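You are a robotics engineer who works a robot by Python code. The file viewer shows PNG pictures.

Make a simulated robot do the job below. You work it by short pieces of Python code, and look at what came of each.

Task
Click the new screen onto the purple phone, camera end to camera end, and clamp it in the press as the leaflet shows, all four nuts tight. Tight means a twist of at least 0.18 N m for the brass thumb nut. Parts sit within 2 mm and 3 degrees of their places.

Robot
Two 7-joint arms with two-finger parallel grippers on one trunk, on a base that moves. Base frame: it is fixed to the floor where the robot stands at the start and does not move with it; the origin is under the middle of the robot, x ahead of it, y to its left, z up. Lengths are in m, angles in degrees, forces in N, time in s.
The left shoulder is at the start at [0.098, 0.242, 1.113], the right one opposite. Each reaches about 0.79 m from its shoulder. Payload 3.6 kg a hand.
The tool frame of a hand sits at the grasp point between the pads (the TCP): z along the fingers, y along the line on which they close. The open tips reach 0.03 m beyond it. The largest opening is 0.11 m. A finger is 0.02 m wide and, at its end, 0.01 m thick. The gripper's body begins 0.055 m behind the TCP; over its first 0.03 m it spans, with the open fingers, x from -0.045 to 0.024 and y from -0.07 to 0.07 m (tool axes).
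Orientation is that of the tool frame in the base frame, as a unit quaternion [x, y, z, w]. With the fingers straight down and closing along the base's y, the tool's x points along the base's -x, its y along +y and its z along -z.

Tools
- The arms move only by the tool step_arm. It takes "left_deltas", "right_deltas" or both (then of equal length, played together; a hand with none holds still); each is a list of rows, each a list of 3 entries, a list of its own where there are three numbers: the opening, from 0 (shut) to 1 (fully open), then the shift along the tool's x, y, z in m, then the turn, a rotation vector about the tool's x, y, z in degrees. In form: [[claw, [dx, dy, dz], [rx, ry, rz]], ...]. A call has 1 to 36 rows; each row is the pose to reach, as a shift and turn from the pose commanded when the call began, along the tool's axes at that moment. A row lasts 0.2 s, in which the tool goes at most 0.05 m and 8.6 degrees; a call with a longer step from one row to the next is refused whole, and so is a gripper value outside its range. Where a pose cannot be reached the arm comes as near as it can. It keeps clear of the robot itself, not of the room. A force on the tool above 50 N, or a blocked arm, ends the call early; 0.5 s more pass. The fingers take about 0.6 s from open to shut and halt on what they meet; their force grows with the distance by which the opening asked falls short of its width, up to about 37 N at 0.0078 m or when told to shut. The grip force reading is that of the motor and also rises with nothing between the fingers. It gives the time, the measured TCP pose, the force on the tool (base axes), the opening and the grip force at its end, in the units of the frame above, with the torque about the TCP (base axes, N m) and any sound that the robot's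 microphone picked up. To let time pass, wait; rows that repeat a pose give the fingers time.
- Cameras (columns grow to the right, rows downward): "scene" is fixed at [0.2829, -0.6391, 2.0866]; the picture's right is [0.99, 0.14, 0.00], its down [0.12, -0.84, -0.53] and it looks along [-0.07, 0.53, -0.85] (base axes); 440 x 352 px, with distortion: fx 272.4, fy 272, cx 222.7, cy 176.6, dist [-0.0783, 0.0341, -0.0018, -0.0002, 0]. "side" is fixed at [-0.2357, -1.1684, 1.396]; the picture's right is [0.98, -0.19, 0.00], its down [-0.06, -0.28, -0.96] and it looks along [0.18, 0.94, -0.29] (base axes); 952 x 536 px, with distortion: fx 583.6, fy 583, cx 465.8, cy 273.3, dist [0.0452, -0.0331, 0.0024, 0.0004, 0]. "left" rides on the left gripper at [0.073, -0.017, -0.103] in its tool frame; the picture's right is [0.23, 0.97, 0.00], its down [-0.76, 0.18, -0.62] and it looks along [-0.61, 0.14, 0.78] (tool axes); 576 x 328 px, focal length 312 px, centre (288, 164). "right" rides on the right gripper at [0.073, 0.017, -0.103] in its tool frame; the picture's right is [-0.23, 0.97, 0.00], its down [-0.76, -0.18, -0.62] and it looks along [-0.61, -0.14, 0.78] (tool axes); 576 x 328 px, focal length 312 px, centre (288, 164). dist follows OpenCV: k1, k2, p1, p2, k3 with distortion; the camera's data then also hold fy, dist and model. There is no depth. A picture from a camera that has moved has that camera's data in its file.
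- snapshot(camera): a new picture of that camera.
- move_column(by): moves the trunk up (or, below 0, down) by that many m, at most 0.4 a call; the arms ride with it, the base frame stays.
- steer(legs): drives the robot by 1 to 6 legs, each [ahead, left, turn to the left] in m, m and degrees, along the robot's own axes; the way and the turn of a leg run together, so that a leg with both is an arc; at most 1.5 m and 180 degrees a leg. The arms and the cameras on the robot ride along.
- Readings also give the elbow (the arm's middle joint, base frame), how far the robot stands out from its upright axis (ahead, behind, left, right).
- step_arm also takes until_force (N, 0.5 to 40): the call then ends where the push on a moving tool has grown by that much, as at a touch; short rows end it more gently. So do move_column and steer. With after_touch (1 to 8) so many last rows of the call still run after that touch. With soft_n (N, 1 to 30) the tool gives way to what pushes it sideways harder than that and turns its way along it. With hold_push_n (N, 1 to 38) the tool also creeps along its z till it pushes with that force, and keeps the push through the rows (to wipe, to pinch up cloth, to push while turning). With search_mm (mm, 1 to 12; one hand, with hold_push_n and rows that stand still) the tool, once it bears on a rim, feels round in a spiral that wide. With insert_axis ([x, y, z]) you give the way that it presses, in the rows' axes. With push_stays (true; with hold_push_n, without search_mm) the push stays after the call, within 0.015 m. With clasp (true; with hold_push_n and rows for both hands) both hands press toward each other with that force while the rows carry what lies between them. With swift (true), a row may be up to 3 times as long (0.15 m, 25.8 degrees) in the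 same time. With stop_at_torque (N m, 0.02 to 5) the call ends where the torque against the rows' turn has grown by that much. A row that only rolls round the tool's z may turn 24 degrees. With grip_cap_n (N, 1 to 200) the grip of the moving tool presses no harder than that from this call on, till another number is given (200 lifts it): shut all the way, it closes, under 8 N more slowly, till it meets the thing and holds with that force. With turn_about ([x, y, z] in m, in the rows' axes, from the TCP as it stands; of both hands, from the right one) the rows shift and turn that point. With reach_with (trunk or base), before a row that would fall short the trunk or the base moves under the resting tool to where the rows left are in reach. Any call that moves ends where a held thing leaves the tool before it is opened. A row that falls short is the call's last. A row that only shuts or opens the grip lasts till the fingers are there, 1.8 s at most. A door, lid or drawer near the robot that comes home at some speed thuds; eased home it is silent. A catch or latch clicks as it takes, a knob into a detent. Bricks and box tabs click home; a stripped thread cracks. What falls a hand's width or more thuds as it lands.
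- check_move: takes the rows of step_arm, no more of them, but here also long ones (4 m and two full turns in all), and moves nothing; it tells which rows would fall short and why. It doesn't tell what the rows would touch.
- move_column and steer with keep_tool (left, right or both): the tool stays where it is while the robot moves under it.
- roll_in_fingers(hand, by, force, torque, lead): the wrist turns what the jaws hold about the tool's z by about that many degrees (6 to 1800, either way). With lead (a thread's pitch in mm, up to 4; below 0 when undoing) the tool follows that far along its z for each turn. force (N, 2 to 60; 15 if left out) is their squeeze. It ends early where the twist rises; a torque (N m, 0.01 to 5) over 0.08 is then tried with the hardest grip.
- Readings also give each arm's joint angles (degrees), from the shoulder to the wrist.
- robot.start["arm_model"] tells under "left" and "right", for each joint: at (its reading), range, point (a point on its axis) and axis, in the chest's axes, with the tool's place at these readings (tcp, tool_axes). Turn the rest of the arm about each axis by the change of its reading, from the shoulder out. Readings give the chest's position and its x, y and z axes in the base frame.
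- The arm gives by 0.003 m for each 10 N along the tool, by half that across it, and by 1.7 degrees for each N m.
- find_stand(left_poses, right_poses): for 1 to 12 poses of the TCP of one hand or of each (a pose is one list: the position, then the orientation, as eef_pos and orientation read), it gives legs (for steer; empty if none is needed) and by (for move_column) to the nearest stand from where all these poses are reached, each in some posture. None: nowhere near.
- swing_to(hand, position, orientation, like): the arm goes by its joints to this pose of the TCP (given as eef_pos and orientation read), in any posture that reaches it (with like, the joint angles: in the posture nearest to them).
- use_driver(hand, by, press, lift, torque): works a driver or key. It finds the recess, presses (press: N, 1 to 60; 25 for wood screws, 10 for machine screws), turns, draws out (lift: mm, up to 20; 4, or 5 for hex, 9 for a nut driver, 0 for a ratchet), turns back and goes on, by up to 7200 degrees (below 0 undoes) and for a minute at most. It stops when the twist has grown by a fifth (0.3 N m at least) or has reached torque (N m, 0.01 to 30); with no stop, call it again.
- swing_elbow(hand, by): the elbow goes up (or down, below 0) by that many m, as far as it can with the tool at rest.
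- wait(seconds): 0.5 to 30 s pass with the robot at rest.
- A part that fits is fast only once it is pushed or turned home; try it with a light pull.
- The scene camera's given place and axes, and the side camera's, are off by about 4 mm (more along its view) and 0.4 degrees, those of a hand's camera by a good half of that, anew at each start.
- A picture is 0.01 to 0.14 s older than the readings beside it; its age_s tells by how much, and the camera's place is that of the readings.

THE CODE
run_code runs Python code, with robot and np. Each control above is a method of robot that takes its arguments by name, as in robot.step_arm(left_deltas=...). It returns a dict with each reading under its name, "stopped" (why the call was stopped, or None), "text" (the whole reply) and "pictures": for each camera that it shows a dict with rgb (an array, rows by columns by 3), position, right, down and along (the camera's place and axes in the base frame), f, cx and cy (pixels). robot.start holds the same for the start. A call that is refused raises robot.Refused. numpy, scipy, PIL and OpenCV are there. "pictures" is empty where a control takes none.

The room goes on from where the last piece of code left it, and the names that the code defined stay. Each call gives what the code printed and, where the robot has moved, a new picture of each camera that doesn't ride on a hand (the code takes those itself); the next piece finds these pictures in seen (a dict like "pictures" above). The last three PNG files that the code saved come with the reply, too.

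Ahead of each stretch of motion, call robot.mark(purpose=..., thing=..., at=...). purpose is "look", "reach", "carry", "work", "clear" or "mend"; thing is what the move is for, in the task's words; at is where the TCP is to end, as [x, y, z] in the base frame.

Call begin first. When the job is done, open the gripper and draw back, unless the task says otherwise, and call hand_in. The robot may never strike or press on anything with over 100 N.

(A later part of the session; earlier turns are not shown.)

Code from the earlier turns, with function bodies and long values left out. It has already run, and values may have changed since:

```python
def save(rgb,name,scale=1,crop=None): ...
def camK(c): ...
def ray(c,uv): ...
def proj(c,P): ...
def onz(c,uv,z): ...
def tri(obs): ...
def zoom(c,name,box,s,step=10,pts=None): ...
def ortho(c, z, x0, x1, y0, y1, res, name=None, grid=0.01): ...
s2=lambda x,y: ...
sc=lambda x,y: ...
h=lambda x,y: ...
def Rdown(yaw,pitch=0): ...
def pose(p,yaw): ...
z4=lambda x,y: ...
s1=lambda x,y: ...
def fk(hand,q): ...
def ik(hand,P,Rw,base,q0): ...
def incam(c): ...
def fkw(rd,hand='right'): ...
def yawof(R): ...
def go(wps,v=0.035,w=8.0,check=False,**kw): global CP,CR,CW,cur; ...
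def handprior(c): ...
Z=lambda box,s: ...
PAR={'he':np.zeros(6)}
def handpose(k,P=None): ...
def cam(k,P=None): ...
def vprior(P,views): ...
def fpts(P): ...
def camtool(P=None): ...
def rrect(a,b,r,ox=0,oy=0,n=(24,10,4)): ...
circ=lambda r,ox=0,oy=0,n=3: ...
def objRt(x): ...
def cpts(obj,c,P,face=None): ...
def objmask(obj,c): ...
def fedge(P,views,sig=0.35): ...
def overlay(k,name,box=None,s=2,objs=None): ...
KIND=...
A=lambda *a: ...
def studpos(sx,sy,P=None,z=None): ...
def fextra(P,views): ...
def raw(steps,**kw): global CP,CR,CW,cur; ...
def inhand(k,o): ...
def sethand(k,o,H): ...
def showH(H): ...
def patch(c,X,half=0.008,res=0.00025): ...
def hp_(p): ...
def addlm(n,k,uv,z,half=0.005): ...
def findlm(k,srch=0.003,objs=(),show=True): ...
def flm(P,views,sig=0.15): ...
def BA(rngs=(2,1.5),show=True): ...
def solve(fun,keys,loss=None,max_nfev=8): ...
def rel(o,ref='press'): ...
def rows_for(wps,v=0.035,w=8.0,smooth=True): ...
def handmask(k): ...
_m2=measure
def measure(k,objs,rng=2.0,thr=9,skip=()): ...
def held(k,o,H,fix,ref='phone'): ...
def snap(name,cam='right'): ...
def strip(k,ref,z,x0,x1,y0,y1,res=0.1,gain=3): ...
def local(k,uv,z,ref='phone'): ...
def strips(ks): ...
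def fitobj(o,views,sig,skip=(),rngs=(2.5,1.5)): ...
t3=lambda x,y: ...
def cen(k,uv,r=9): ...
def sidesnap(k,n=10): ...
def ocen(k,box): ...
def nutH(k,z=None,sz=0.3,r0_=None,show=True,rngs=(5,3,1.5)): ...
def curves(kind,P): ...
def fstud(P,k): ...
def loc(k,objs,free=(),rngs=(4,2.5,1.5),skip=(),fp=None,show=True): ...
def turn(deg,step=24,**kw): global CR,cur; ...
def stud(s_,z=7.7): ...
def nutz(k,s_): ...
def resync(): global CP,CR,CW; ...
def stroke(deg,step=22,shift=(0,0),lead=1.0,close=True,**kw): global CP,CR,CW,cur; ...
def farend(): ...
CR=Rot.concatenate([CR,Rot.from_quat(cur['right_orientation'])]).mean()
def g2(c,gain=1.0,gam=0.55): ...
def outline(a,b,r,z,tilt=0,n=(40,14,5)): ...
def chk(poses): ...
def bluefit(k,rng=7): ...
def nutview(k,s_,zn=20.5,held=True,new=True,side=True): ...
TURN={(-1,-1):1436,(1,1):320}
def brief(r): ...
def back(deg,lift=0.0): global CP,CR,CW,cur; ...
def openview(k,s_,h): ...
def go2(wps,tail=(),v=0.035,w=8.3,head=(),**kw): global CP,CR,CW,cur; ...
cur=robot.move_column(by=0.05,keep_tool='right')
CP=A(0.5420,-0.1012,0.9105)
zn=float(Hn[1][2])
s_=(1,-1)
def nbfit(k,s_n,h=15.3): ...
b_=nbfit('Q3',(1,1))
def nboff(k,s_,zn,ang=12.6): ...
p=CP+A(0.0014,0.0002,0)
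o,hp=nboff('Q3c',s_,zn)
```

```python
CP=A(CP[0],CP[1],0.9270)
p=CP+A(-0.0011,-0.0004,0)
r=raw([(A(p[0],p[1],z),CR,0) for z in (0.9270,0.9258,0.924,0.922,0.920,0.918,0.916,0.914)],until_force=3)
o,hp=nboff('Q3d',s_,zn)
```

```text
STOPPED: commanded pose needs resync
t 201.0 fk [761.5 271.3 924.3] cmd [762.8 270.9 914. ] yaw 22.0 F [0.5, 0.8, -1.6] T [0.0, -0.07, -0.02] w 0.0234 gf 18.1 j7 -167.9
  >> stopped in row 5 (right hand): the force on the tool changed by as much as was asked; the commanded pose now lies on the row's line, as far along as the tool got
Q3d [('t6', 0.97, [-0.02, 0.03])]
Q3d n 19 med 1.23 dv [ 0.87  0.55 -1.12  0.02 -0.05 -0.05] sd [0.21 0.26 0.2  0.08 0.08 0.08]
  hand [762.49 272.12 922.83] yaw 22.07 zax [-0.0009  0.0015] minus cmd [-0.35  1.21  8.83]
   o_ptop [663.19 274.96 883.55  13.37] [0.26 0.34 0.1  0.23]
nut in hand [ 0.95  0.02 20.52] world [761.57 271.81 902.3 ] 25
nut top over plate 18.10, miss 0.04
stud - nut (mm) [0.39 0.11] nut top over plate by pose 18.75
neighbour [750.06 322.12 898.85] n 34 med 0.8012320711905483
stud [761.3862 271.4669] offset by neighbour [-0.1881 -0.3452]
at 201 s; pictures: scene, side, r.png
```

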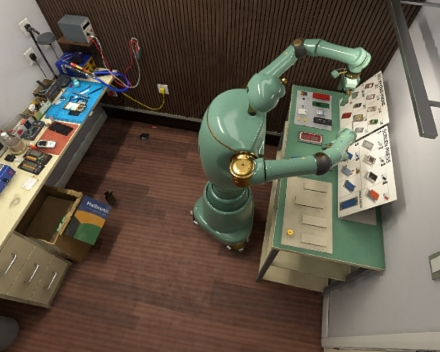

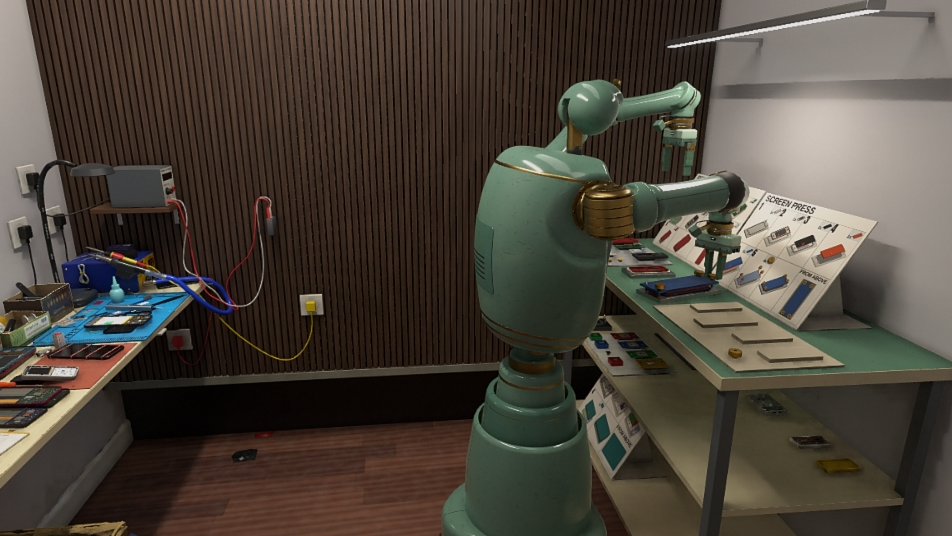

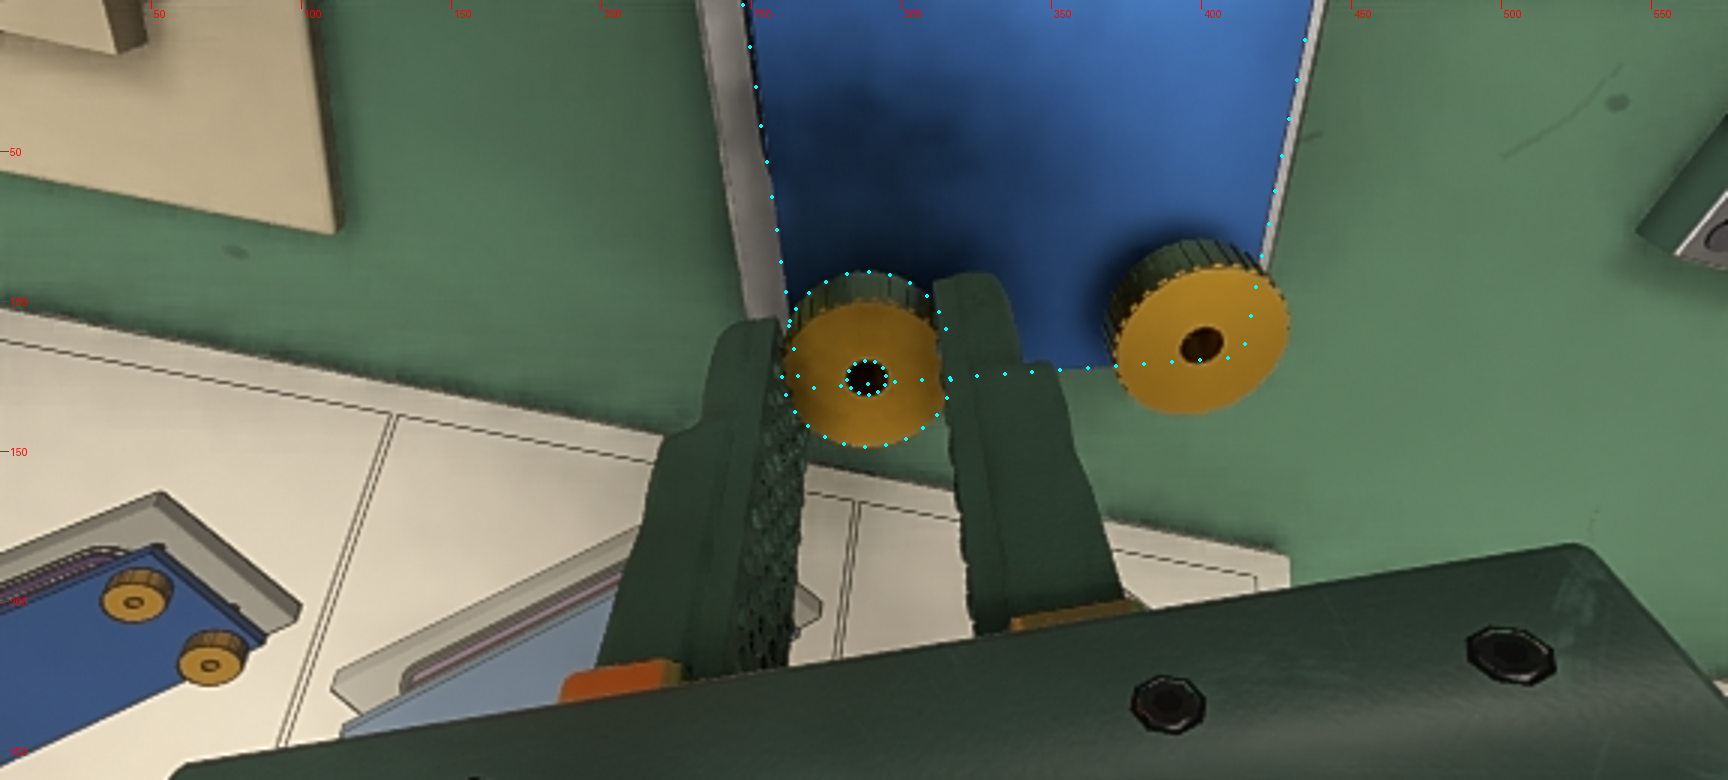

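```python
CP=A(CP[0],CP[1],0.9235)
robot.mark(purpose="work",thing="third brass thumb nut (run it down to the plate)",at=[float(CP[0]),float(CP[1]),0.919])
r=stroke(320,step=23,close=False,hold_push_n=3);TURN[s_]=320
hp,hR,Hn=nutview('Q3e',s_,zn,side=False)
if not r['stopped']:
    back(283,lift=1.0)
    sh,zn=openview('Q3f',s_,18.1);print(sh,zn)
```

```text
t 204.2 fk [760.9 272.  923. ] cmd [762.8 270.9 922.6] yaw 62.0 F [-1.1, -2.1, 4.3] T [-0.04, 0.0, 0.02] w 0.0234 gf 18.2 j7 150.0
  turned 320.0072552341077
Q3e [('t3', 0.99, [-0.74, 1.41]), ('t5', 0.98, [-0.5, 0.49]), ('t6', 0.96, [0.06, 0.05])]
Q3e n 28 med 0.29 dv [-0.27 -1.11 -0.52 -0.02 -0.09  0.12] sd [0.18 0.23 0.22 0.07 0.07 0.07]
  hand [761.09 271.24 922.3 ] yaw 62.15 zax [ 0.0001 -0.0026] minus cmd [-1.75  0.34 -0.32]
   o_ptop [662.75 276.22 883.46  11.83] [1.96 0.45 0.1  0.12]
nut in hand [ 0.83  0.01 20.53] world [760.7  270.46 901.77] 24
nut top over plate 17.46, miss 0.50
stud - nut (mm) [0.72 0.06] nut top over plate by pose 18.30
t 208.1 fk [760.5 271.3 923.2] cmd [762.8 270.9 923.6] yaw -14.4 F [-0.6, 0.3, -0.3] T [0.02, 0.0, 0.0] w 0.0366 gf 0.0 j7 -130.4
Q3f hand [759.7 272.7 922.5] plate [661.17 274.43 883.48  13.74] stud [760. 272.] in hand [-0.44 -0.61 20.93] nut top over plate 18.30, miss 0.11
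[-0.8397 -0.6572] 20.951041144218173
at 208 s; pictures: scene, side, r.png
```

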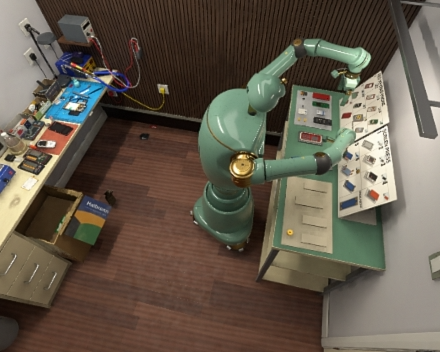

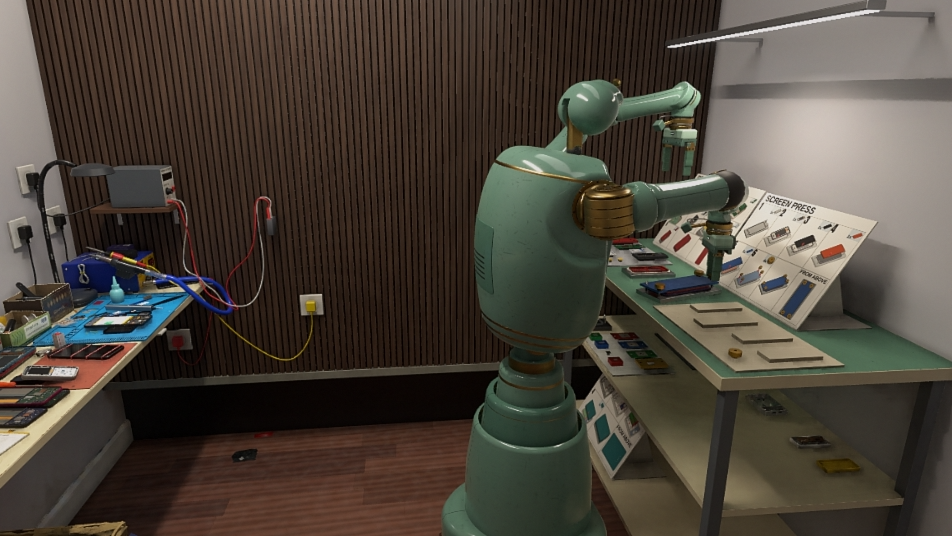

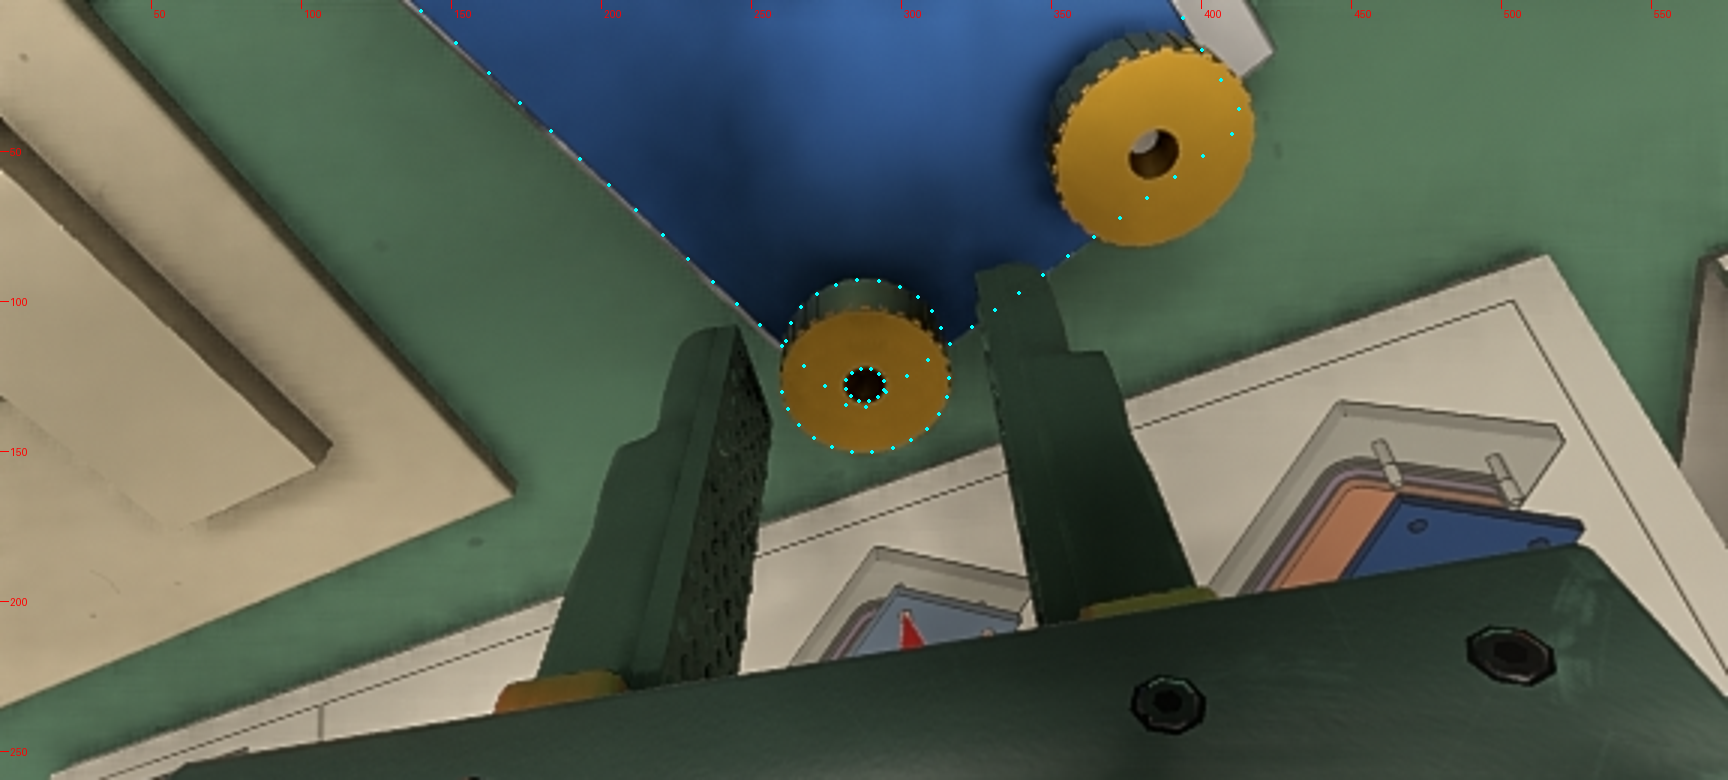

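```python
def rundown(s_,tag,n=3,deg=283):
    global sh,zn
    for i in range(n):
        r=stroke(deg,step=23.6,shift=tuple(sh*0.6) if np.linalg.norm(sh)>1.3 else (0,0),grip_cap_n=15);TURN[s_]+=deg
        if r['stopped'] or abs(r['right_torque'][2])>0.12: return False
        back(deg)
        sh,zn=openview(tag+'%d'%i,s_,19.1-TURN[s_]/360);print(sh,zn,TURN)
        if np.linalg.norm(sh)>2.5: return False
    return True
if rundown(s_,'Q3g'):
    r=stroke(270,step=23,grip_cap_n=15,stop_at_torque=0.12);TURN[s_]+=270
    PAR['o_ptop']=A(662.7,275.9,883.5,12.5)
    hp,hR,Hn=nutview('Q3h',s_,zn)
```

```text
t 211.8 fk [760.8 271.4 922. ] cmd [762.8 270.9 922.8] yaw 62.3 F [-2.8, -1.4, 1.1] T [0.0, 0.02, 0.01] w 0.0236 gf 14.7 j7 150.0
  turned 283.37414441974636
t 215.0 fk [761.9 272.3 922.1] cmd [762.8 270.9 922.8] yaw -14.5 F [0.1, 0.2, 0.5] T [0.0, 0.01, -0.01] w 0.0365 gf 0.0 j7 -131.1
Q3g0 hand [761.6 272.9 921.2] plate [661.87 274.95 883.5   13.31] stud [760.6 271.8] in hand [ 0.6  -1.23 20.24] nut top over plate 17.40, miss 0.11
[ 0.2015 -1.277 ] 20.250076564141704 {(-1, -1): 1436, (1, 1): 1439, (1, -1): 603}
t 218.7 fk [761.1 271.8 921.7] cmd [762.8 270.9 922. ] yaw 62.0 F [-1.4, -4.2, -0.4] T [-0.05, 0.05, 0.01] w 0.0236 gf 14.6 j7 150.5
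  turned 283.516627162986
t 222.0 fk [761.9 271.8 921.2] cmd [762.8 270.9 922. ] yaw -14.7 F [-0.3, 0.0, 0.9] T [0.03, -0.01, 0.02] w 0.0365 gf 0.0 j7 -131.0
Q3g1 hand [762.6 272.1 920.9] plate [663.04 275.64 883.5   12.65] stud [761.8 271.4] in hand [ 0.59 -0.93 20.71] nut top over plate 16.77, miss 0.09
[ 0.1913 -0.9763] 20.73398245780086 {(-1, -1): 1436, (1, 1): 1439, (1, -1): 886}
t 225.8 fk [760.6 271.1 919.9] cmd [762.8 270.9 921.3] yaw 62.0 F [-1.2, -2.1, 1.5] T [-0.07, 0.06, 0.02] w 0.0237 gf 13.8 j7 150.5
  turned 283.2892633011393
t 229.1 fk [760.9 272.7 920.6] cmd [762.8 270.9 921.3] yaw -14.8 F [-0.1, -0.6, -0.1] T [0.0, -0.01, 0.0] w 0.0369 gf 0.0 j7 -130.5
Q3g2 hand [762.  272.4 920.1] plate [662.84 275.61 883.51  12.62] stud [761.6 271.3] in hand [ 0.08 -1.05 20.69] nut top over plate 15.79, miss 0.28
[-0.3156 -1.0957] 20.70896280827899 {(-1, -1): 1436, (1, 1): 1439, (1, -1): 1169}
t 232.7 fk [760.7 271.6 920.1] cmd [762.8 270.9 920.5] yaw 75.2 F [-1.6, -4.1, 1.8] T [-0.01, -0.02, 0.04] w 0.0236 gf 13.7 j7 137.6
  turned 269.974121246741
Q3h [('t3', 0.98, [-0.05, 0.58]), ('t5', 0.98, [0.03, -0.03])]
Q3h n 34 med 0.41 dv [ 0.13 -1.25  0.19 -0.01 -0.06  0.06] sd [0.19 0.24 0.23 0.08 0.07 0.07]
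  hand [761.13 270.88 919.35] yaw 75.22 zax [-0.0018 -0.0044] minus cmd [-1.71 -0.03 -1.16]
   o_ptop [662.62 275.94 883.45  12.16] [0.21 0.21 0.1  0.12]
nut in hand [ 0.05  0.02 20.7 ] world [761.06 270.75 898.65] 23
nut top over plate 14.91, miss 0.19
stud - nut (mm) [0.25 0.06] nut top over plate by pose 15.19
plate rows far, near [281.86 284.5 ]
at 233 s; pictures: scene, side, r.png, z.png
```

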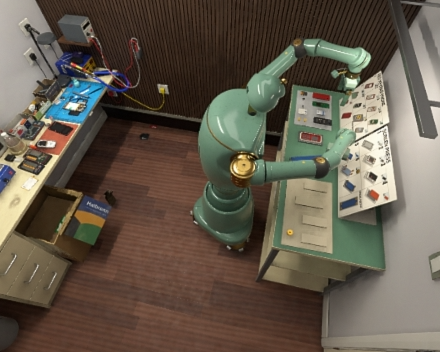

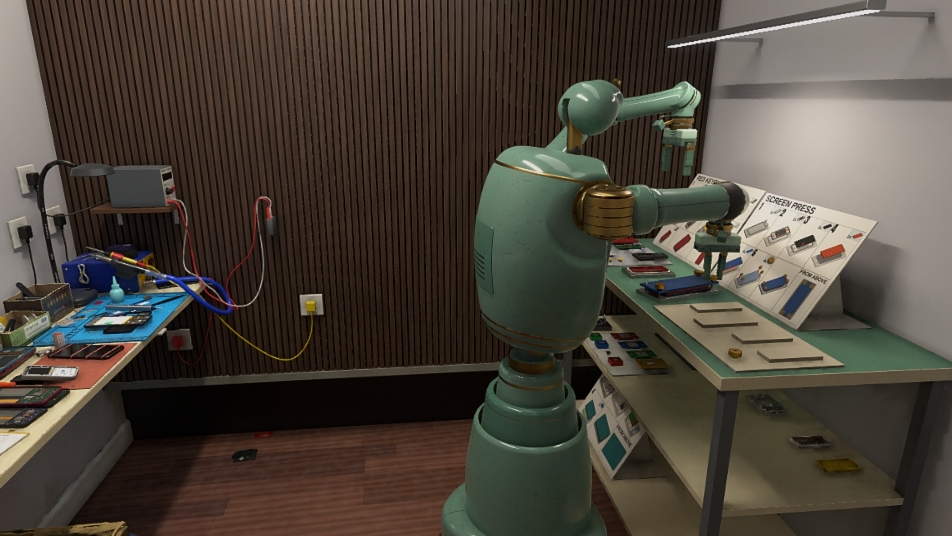

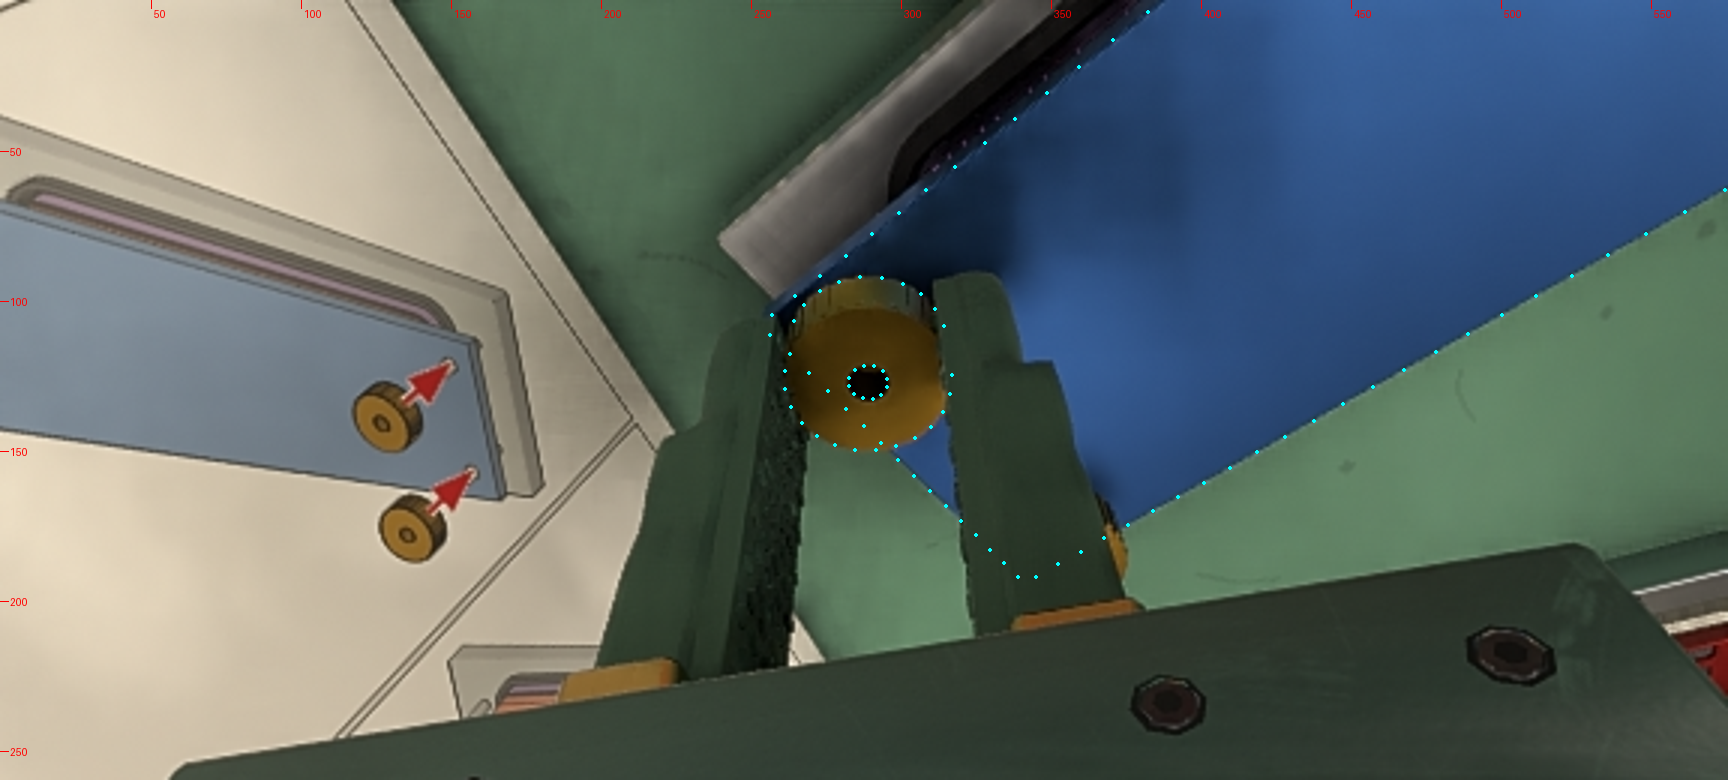

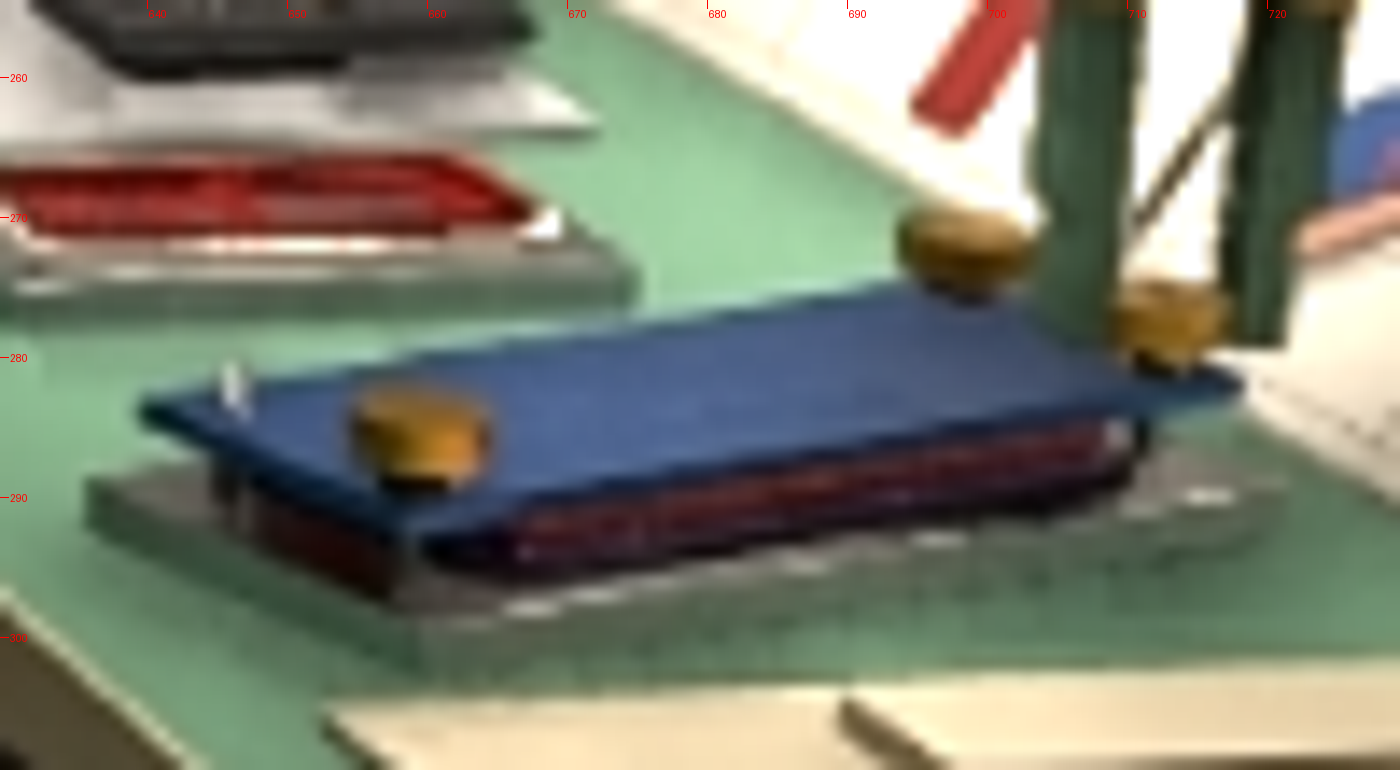

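```python
CMD={(1,1):A(0.7493,0.3225),(1,-1):CP[:2].copy()}
n1=PAR['o_n1']/1000;g_=A(n1[0]-0.0003,n1[1]-0.0002,0.8912);R2=Rdown(-130)
robot.mark(purpose="reach",thing="fourth brass thumb nut",at=[float(x) for x in g_])
CW=0.33
r=go2([(CP+A(0,0,0.02),Rdown(-269),0.34),(A(0.71,0.175,0.955),Rdown(-234),0.38),(A(0.62,-0.005,0.945),Rdown(-186),0.38),(g_+A(0.002,0.004,0.030),Rdown(-138),0.38),(g_+A(0,0,0.02),R2,0.38)],tail=[(g_+A(0,0,0.011),0.38),(g_+A(0,0,0.004),0.38),(g_,0.34)],head=[[0.33,[0,0,0],[0,0,0]]])
print(cur['right_joint angles'])
c=snap('P4');hp,hR=loc('P4',['mat'],['n1'],rngs=(6,4,2.5,1.5),fp=A(3,3,.1));Hh=inhand('P4','n1')[1];print(Hh)
overlay('P4','r.png',None,3,['mat','n1'])
```

```text
t 238.9 fk [ 548.5 -143.   890.5] cmd [ 548.2 -144.2  891.2] yaw -129.6 F [-1.0, -0.1, 0.8] T [0.0, -0.01, 0.0] w 0.0387 gf 0.0 j7 -27.8
[117.5, 85.3, -125.7, 133.7, -128.8, 91.0, -27.8]
P4 []
P4 n 65 med 0.25 dv [ 1.06 -0.33 -0.96 -0.03  0.02  0.01] sd [0.22 0.24 0.28 0.07 0.07 0.05]
  hand [ 549.58 -143.43  889.14] yaw -129.55 zax [-0.002 -0.005] minus cmd [ 1.36  0.79 -2.06]
   o_n1 [ 548.72 -143.94  870.3 ] [0.12 0.16 0.1 ]
[-0.8463 -0.3657 18.8453]
at 239 s; pictures: scene, side, r.png
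```

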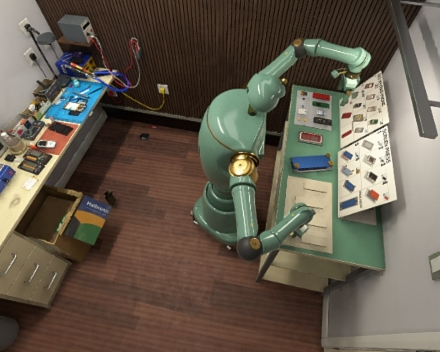

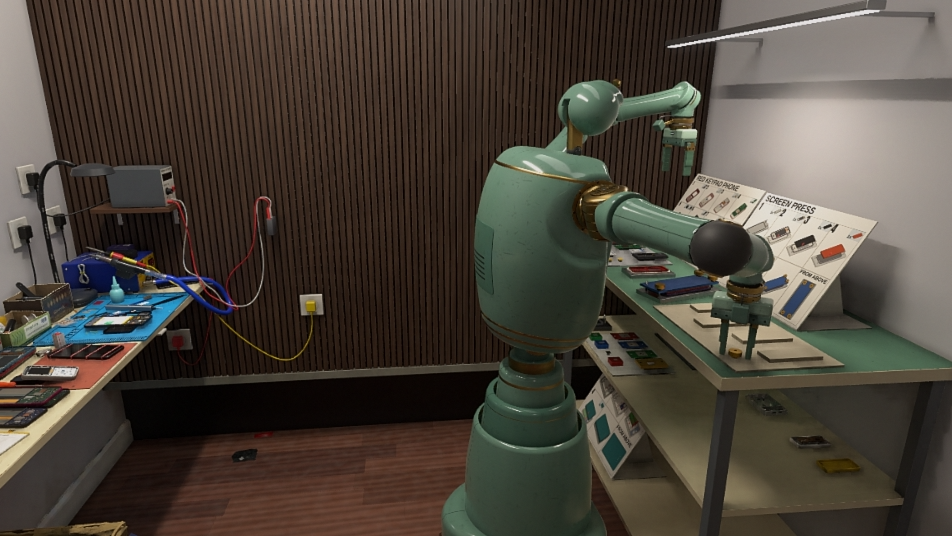

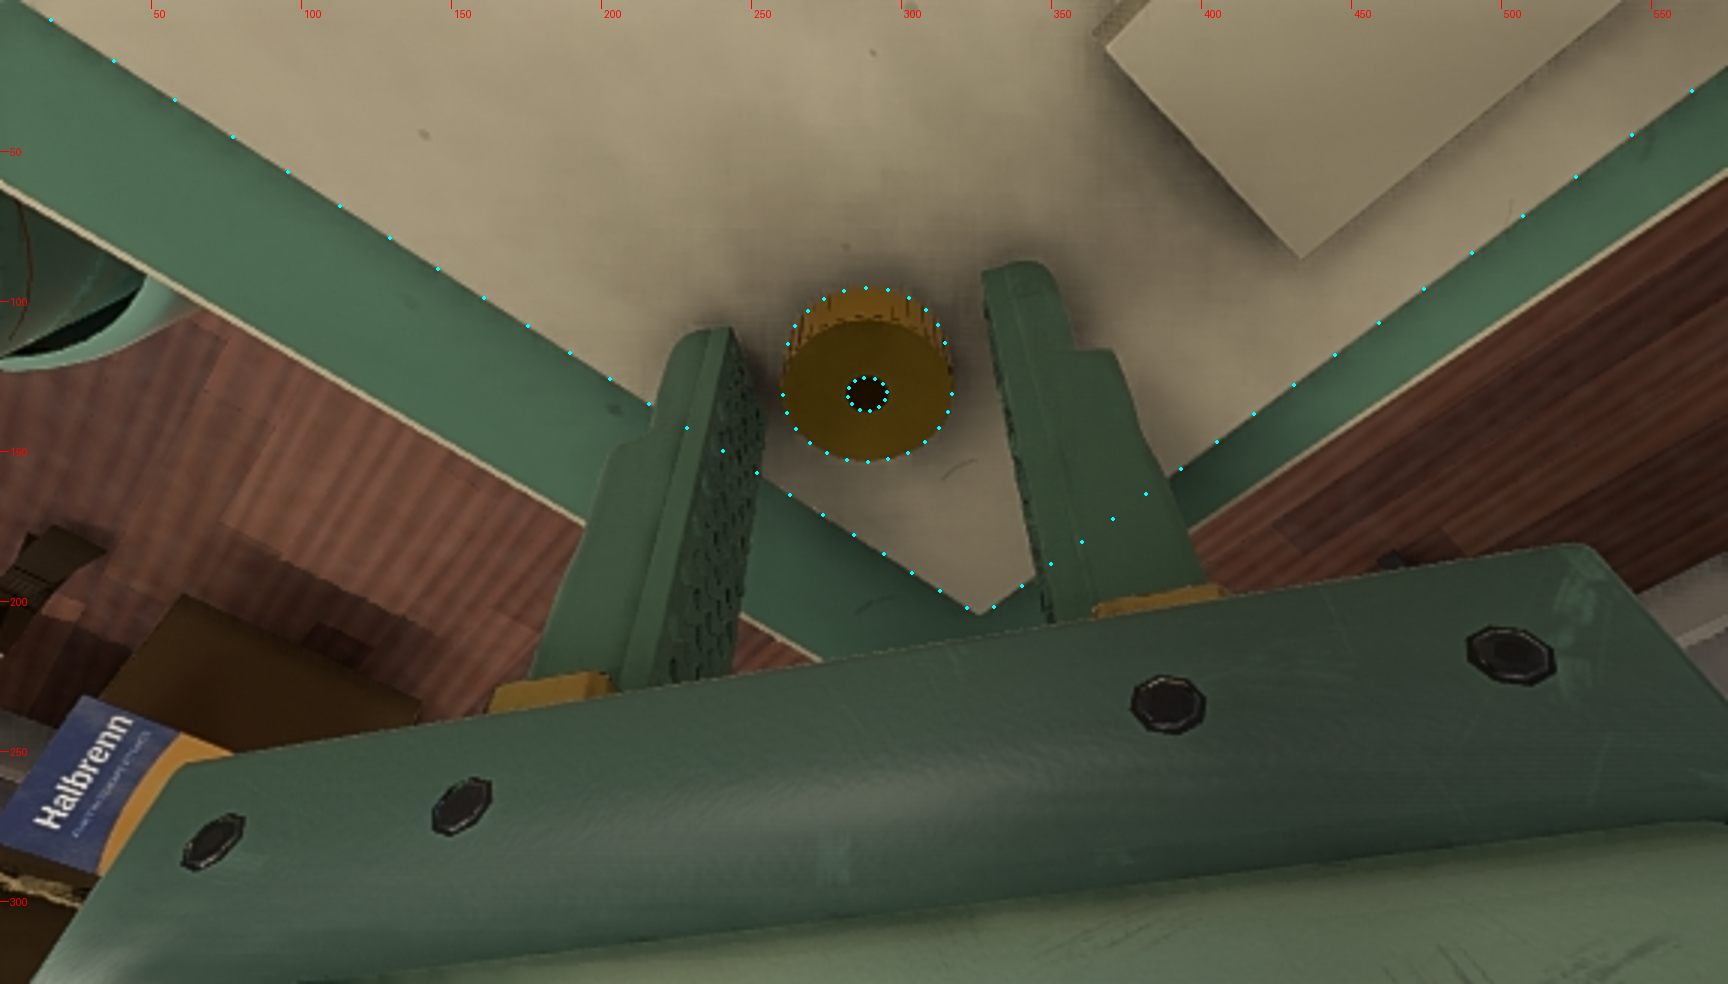

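```python
p=CP+CR.apply(A(-0.0010,-0.0003,-0.0009))
raw([(p,CR,0.27),(p,CR,0.0)],grip_cap_n=20)
c=snap('P4b');c['held']=('n4',(np.diag([-1.,1,-1]),A(0.3,0,20)));hp,hR=loc('P4b',['mat'],[],rngs=(6,4,2.5,1.5));zn=hp[2]*1000-870.25;print('zn',zn);Hn=nutH('P4b',zn,sz=0.3);zn=float(Hn[1][2])
assert 0.02<cur['right_grip_width']<0.027
PAR['o_ptop']=A(662.7,275.8,883.5,12.5);s_=(-1,1)
S=stud(s_);R3=Rdown(28)
tgt=A(*S[:2],0.8912+(zn+15.5+3.5)/1000)-R3.apply(A(Hn[1][0],Hn[1][1],0))/1000
robot.mark(purpose="carry",thing="fourth brass thumb nut",at=[float(tgt[0]),float(tgt[1]),0.922])
wp=[(CP+A(0.008,0.008,0.03),Rdown(-120),0),(A(0.60,0.05,0.96),Rdown(-52),0),(tgt+A(0.006,-0.024,0.025),Rdown(12),0),(tgt+A(0,0,0.010),R3,0)]
ck=robot.check_move(right_deltas=rows_for(wp,0.033,8.3))['text'];print(ck)
if ck.startswith('every'):
    go2(wp,tail=[(tgt+A(0,0,0.004),0),(tgt+A(0,0,0.001),0),(tgt,0)],v=0.033)
    hp,hR,Hn=nutview('Q4',s_,zn);print(stud(s_)*1000,cur['right_joint angles']);b_=nbfit('Q4',(-1,-1))
```

```text
t 240.0 fk [ 547.4 -143.4  891.4] cmd [ 547.4 -144.8  892.1] yaw -129.9 F [-0.1, 0.2, 0.4] T [0.03, 0.01, 0.01] w 0.0242 gf 16.7 j7 -27.7
P4b []
P4b n 31 med 0.15 dv [ 0.85 -0.17 -0.47 -0.01 -0.01 -0.  ] sd [0.31 0.33 0.42 0.07 0.07 0.05]
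  hand [ 548.31 -143.77  890.16] yaw -129.93 zax [ 0.0016 -0.0038] minus cmd [ 0.96  1.02 -1.94]
zn 19.905873138608058
nut in hand [-0.12  0.09 19.86] world [ 548.34 -144.    870.3 ] 25
every row is in reach
t 245.0 fk [562.2 282.6 929.2] cmd [565.1 281.1 930.1] yaw 28.2 F [-0.7, 0.4, -0.3] T [0.01, 0.0, 0.01] w 0.0242 gf 17.2 j7 -128.4
Q4 [('t7', 0.96, [-0.08, 0.0]), ('m2', 0.84, [0.17, 0.0])]
Q4 n 35 med 0.28 dv [ 0.06 -0.99  0.06 -0.03 -0.04 -0.04] sd [0.29 0.24 0.2  0.07 0.07 0.07]
  hand [563.16 281.89 928.6 ] yaw 28.32 zax [-0.0029 -0.0019] minus cmd [-1.92  0.76 -1.46]
   o_ptop [662.42 275.99 883.53  12.7 ] [0.26 0.17 0.1  0.11]
nut in hand [-0.02  0.07 19.85] world [563.09 281.92 908.75] 24
nut top over plate 22.82, miss 1.24
stud - nut (mm) [ 1.77 -0.8 ] nut top over plate by pose 25.22
plate rows far, near [281.39 284.48]
[564.8604 281.1175 891.2258] [112.3, -1.8, -107.6, 105.2, -105.7, 82.6, -128.4]
neighbour [575.93 230.01 898.83] n 36 med 0.7048675517829059
at 245 s; pictures: scene, side, r.png, z.png
```

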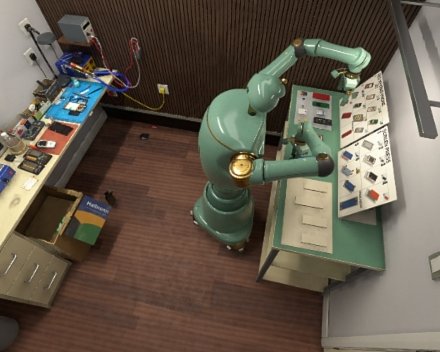

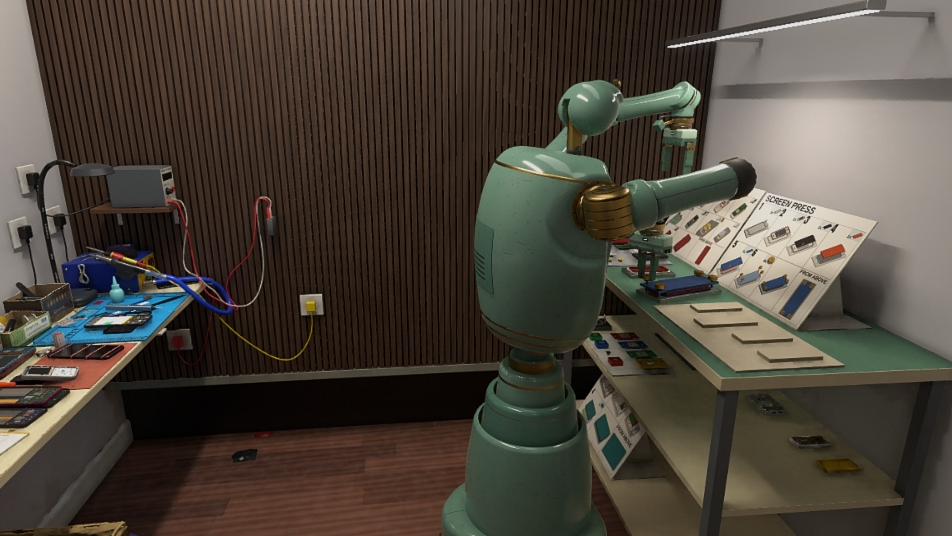

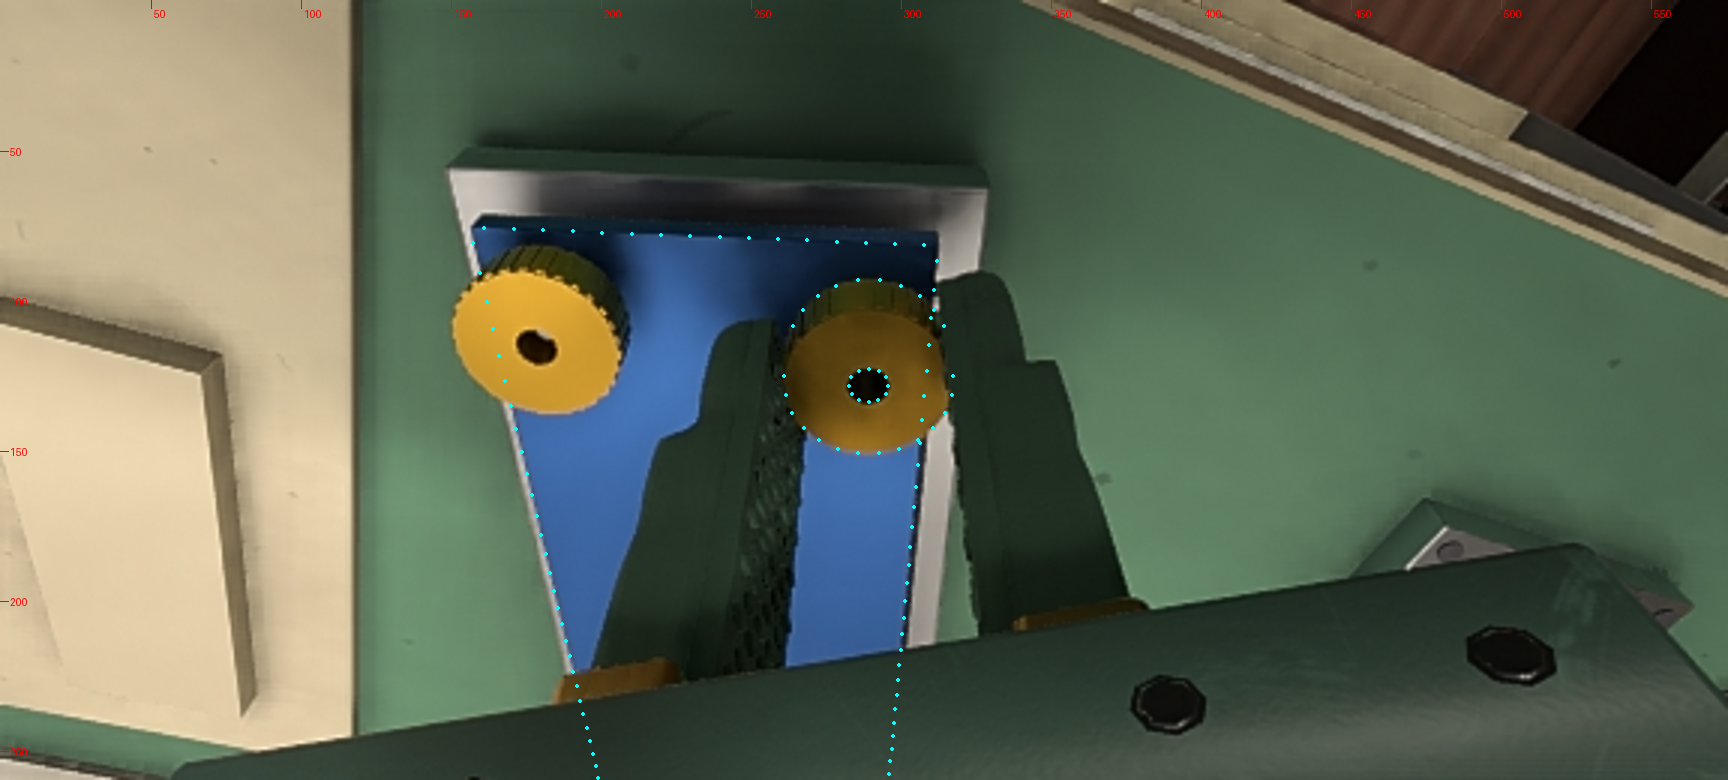

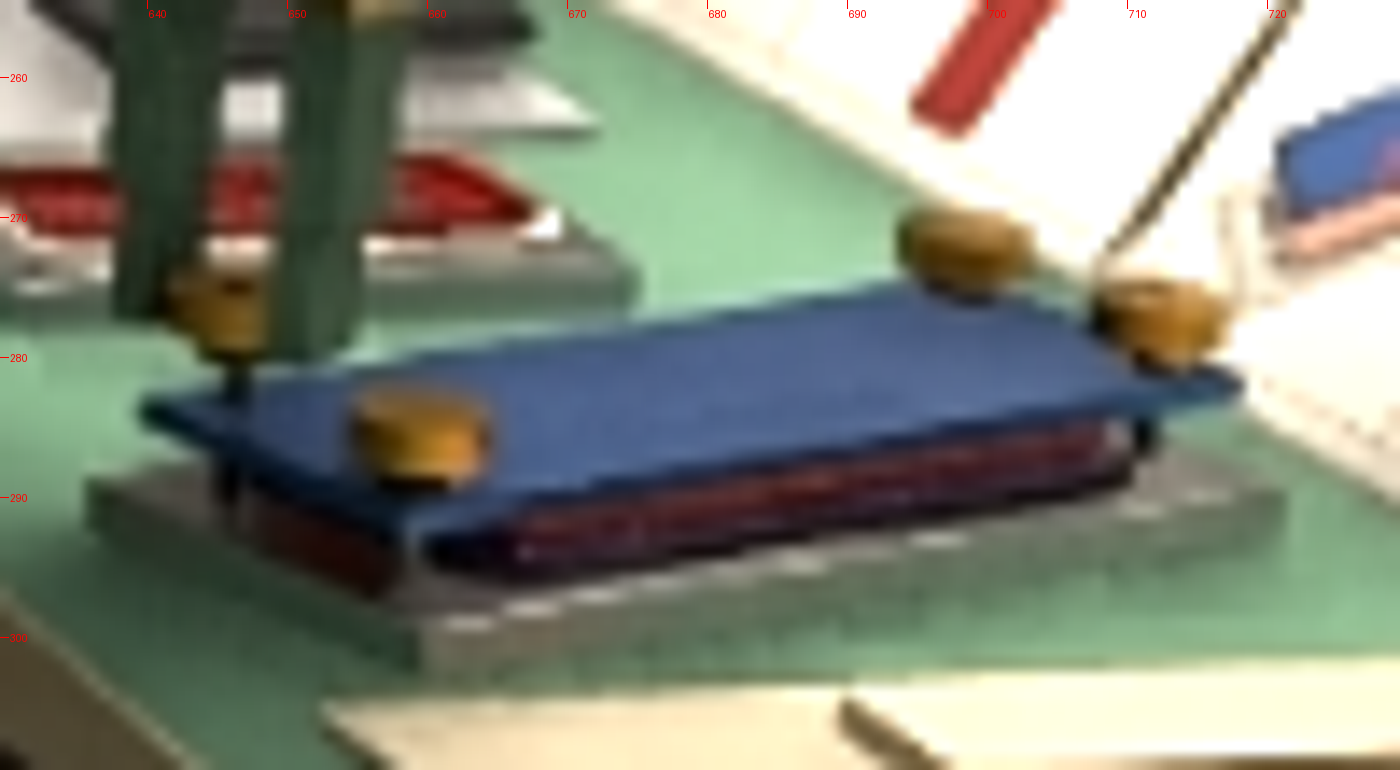

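```python
p=CP+A(0.0011,-0.0011,0)
r=raw([(A(p[0],p[1],z),CR,0) for z in CP[2]-0.0003-np.arange(0,9)*0.0016],until_force=3)
o,hp=nboff('Q4b',s_,zn)
```

```text
STOPPED: commanded pose needs resync
t 246.7 fk [565.2 281.2 923.5] cmd [566.2 280.  917. ] yaw 28.2 F [1.2, -0.4, -1.1] T [-0.01, -0.03, -0.01] w 0.0235 gf 16.9 j7 -128.3
  >> stopped in row 6 (right hand): the force on the tool changed by as much as was asked; the commanded pose now lies on the row's line, as far along as the tool got
Q4b [('t7', 0.96, [-0.02, 0.01]), ('m1', 0.77, [-0.42, -0.11]), ('m2', 0.89, [0.18, 0.14])]
Q4b n 35 med 0.26 dv [ 0.35 -0.12 -0.21 -0.01 -0.02 -0.06] sd [0.26 0.21 0.19 0.08 0.07 0.06]
  hand [565.64 280.95 922.58] yaw 28.20 zax [-0.0023 -0.0015] minus cmd [-0.55  0.92  5.62]
   o_ptop [662.68 275.79 883.5   12.62] [0.24 0.16 0.1  0.11]
nut in hand [ 1.09  0.07 19.86] world [564.59 280.47 902.73] 23
nut top over plate 18.16, miss 0.43
stud - nut (mm) [0.53 0.58] nut top over plate by pose 19.23
neighbour [576.17 229.87 898.81] n 35 med 0.7618089584776538
stud [564.8526 280.5181] offset by neighbour [0.2593 0.0508]
at 247 s; pictures: scene, side, r.png
```

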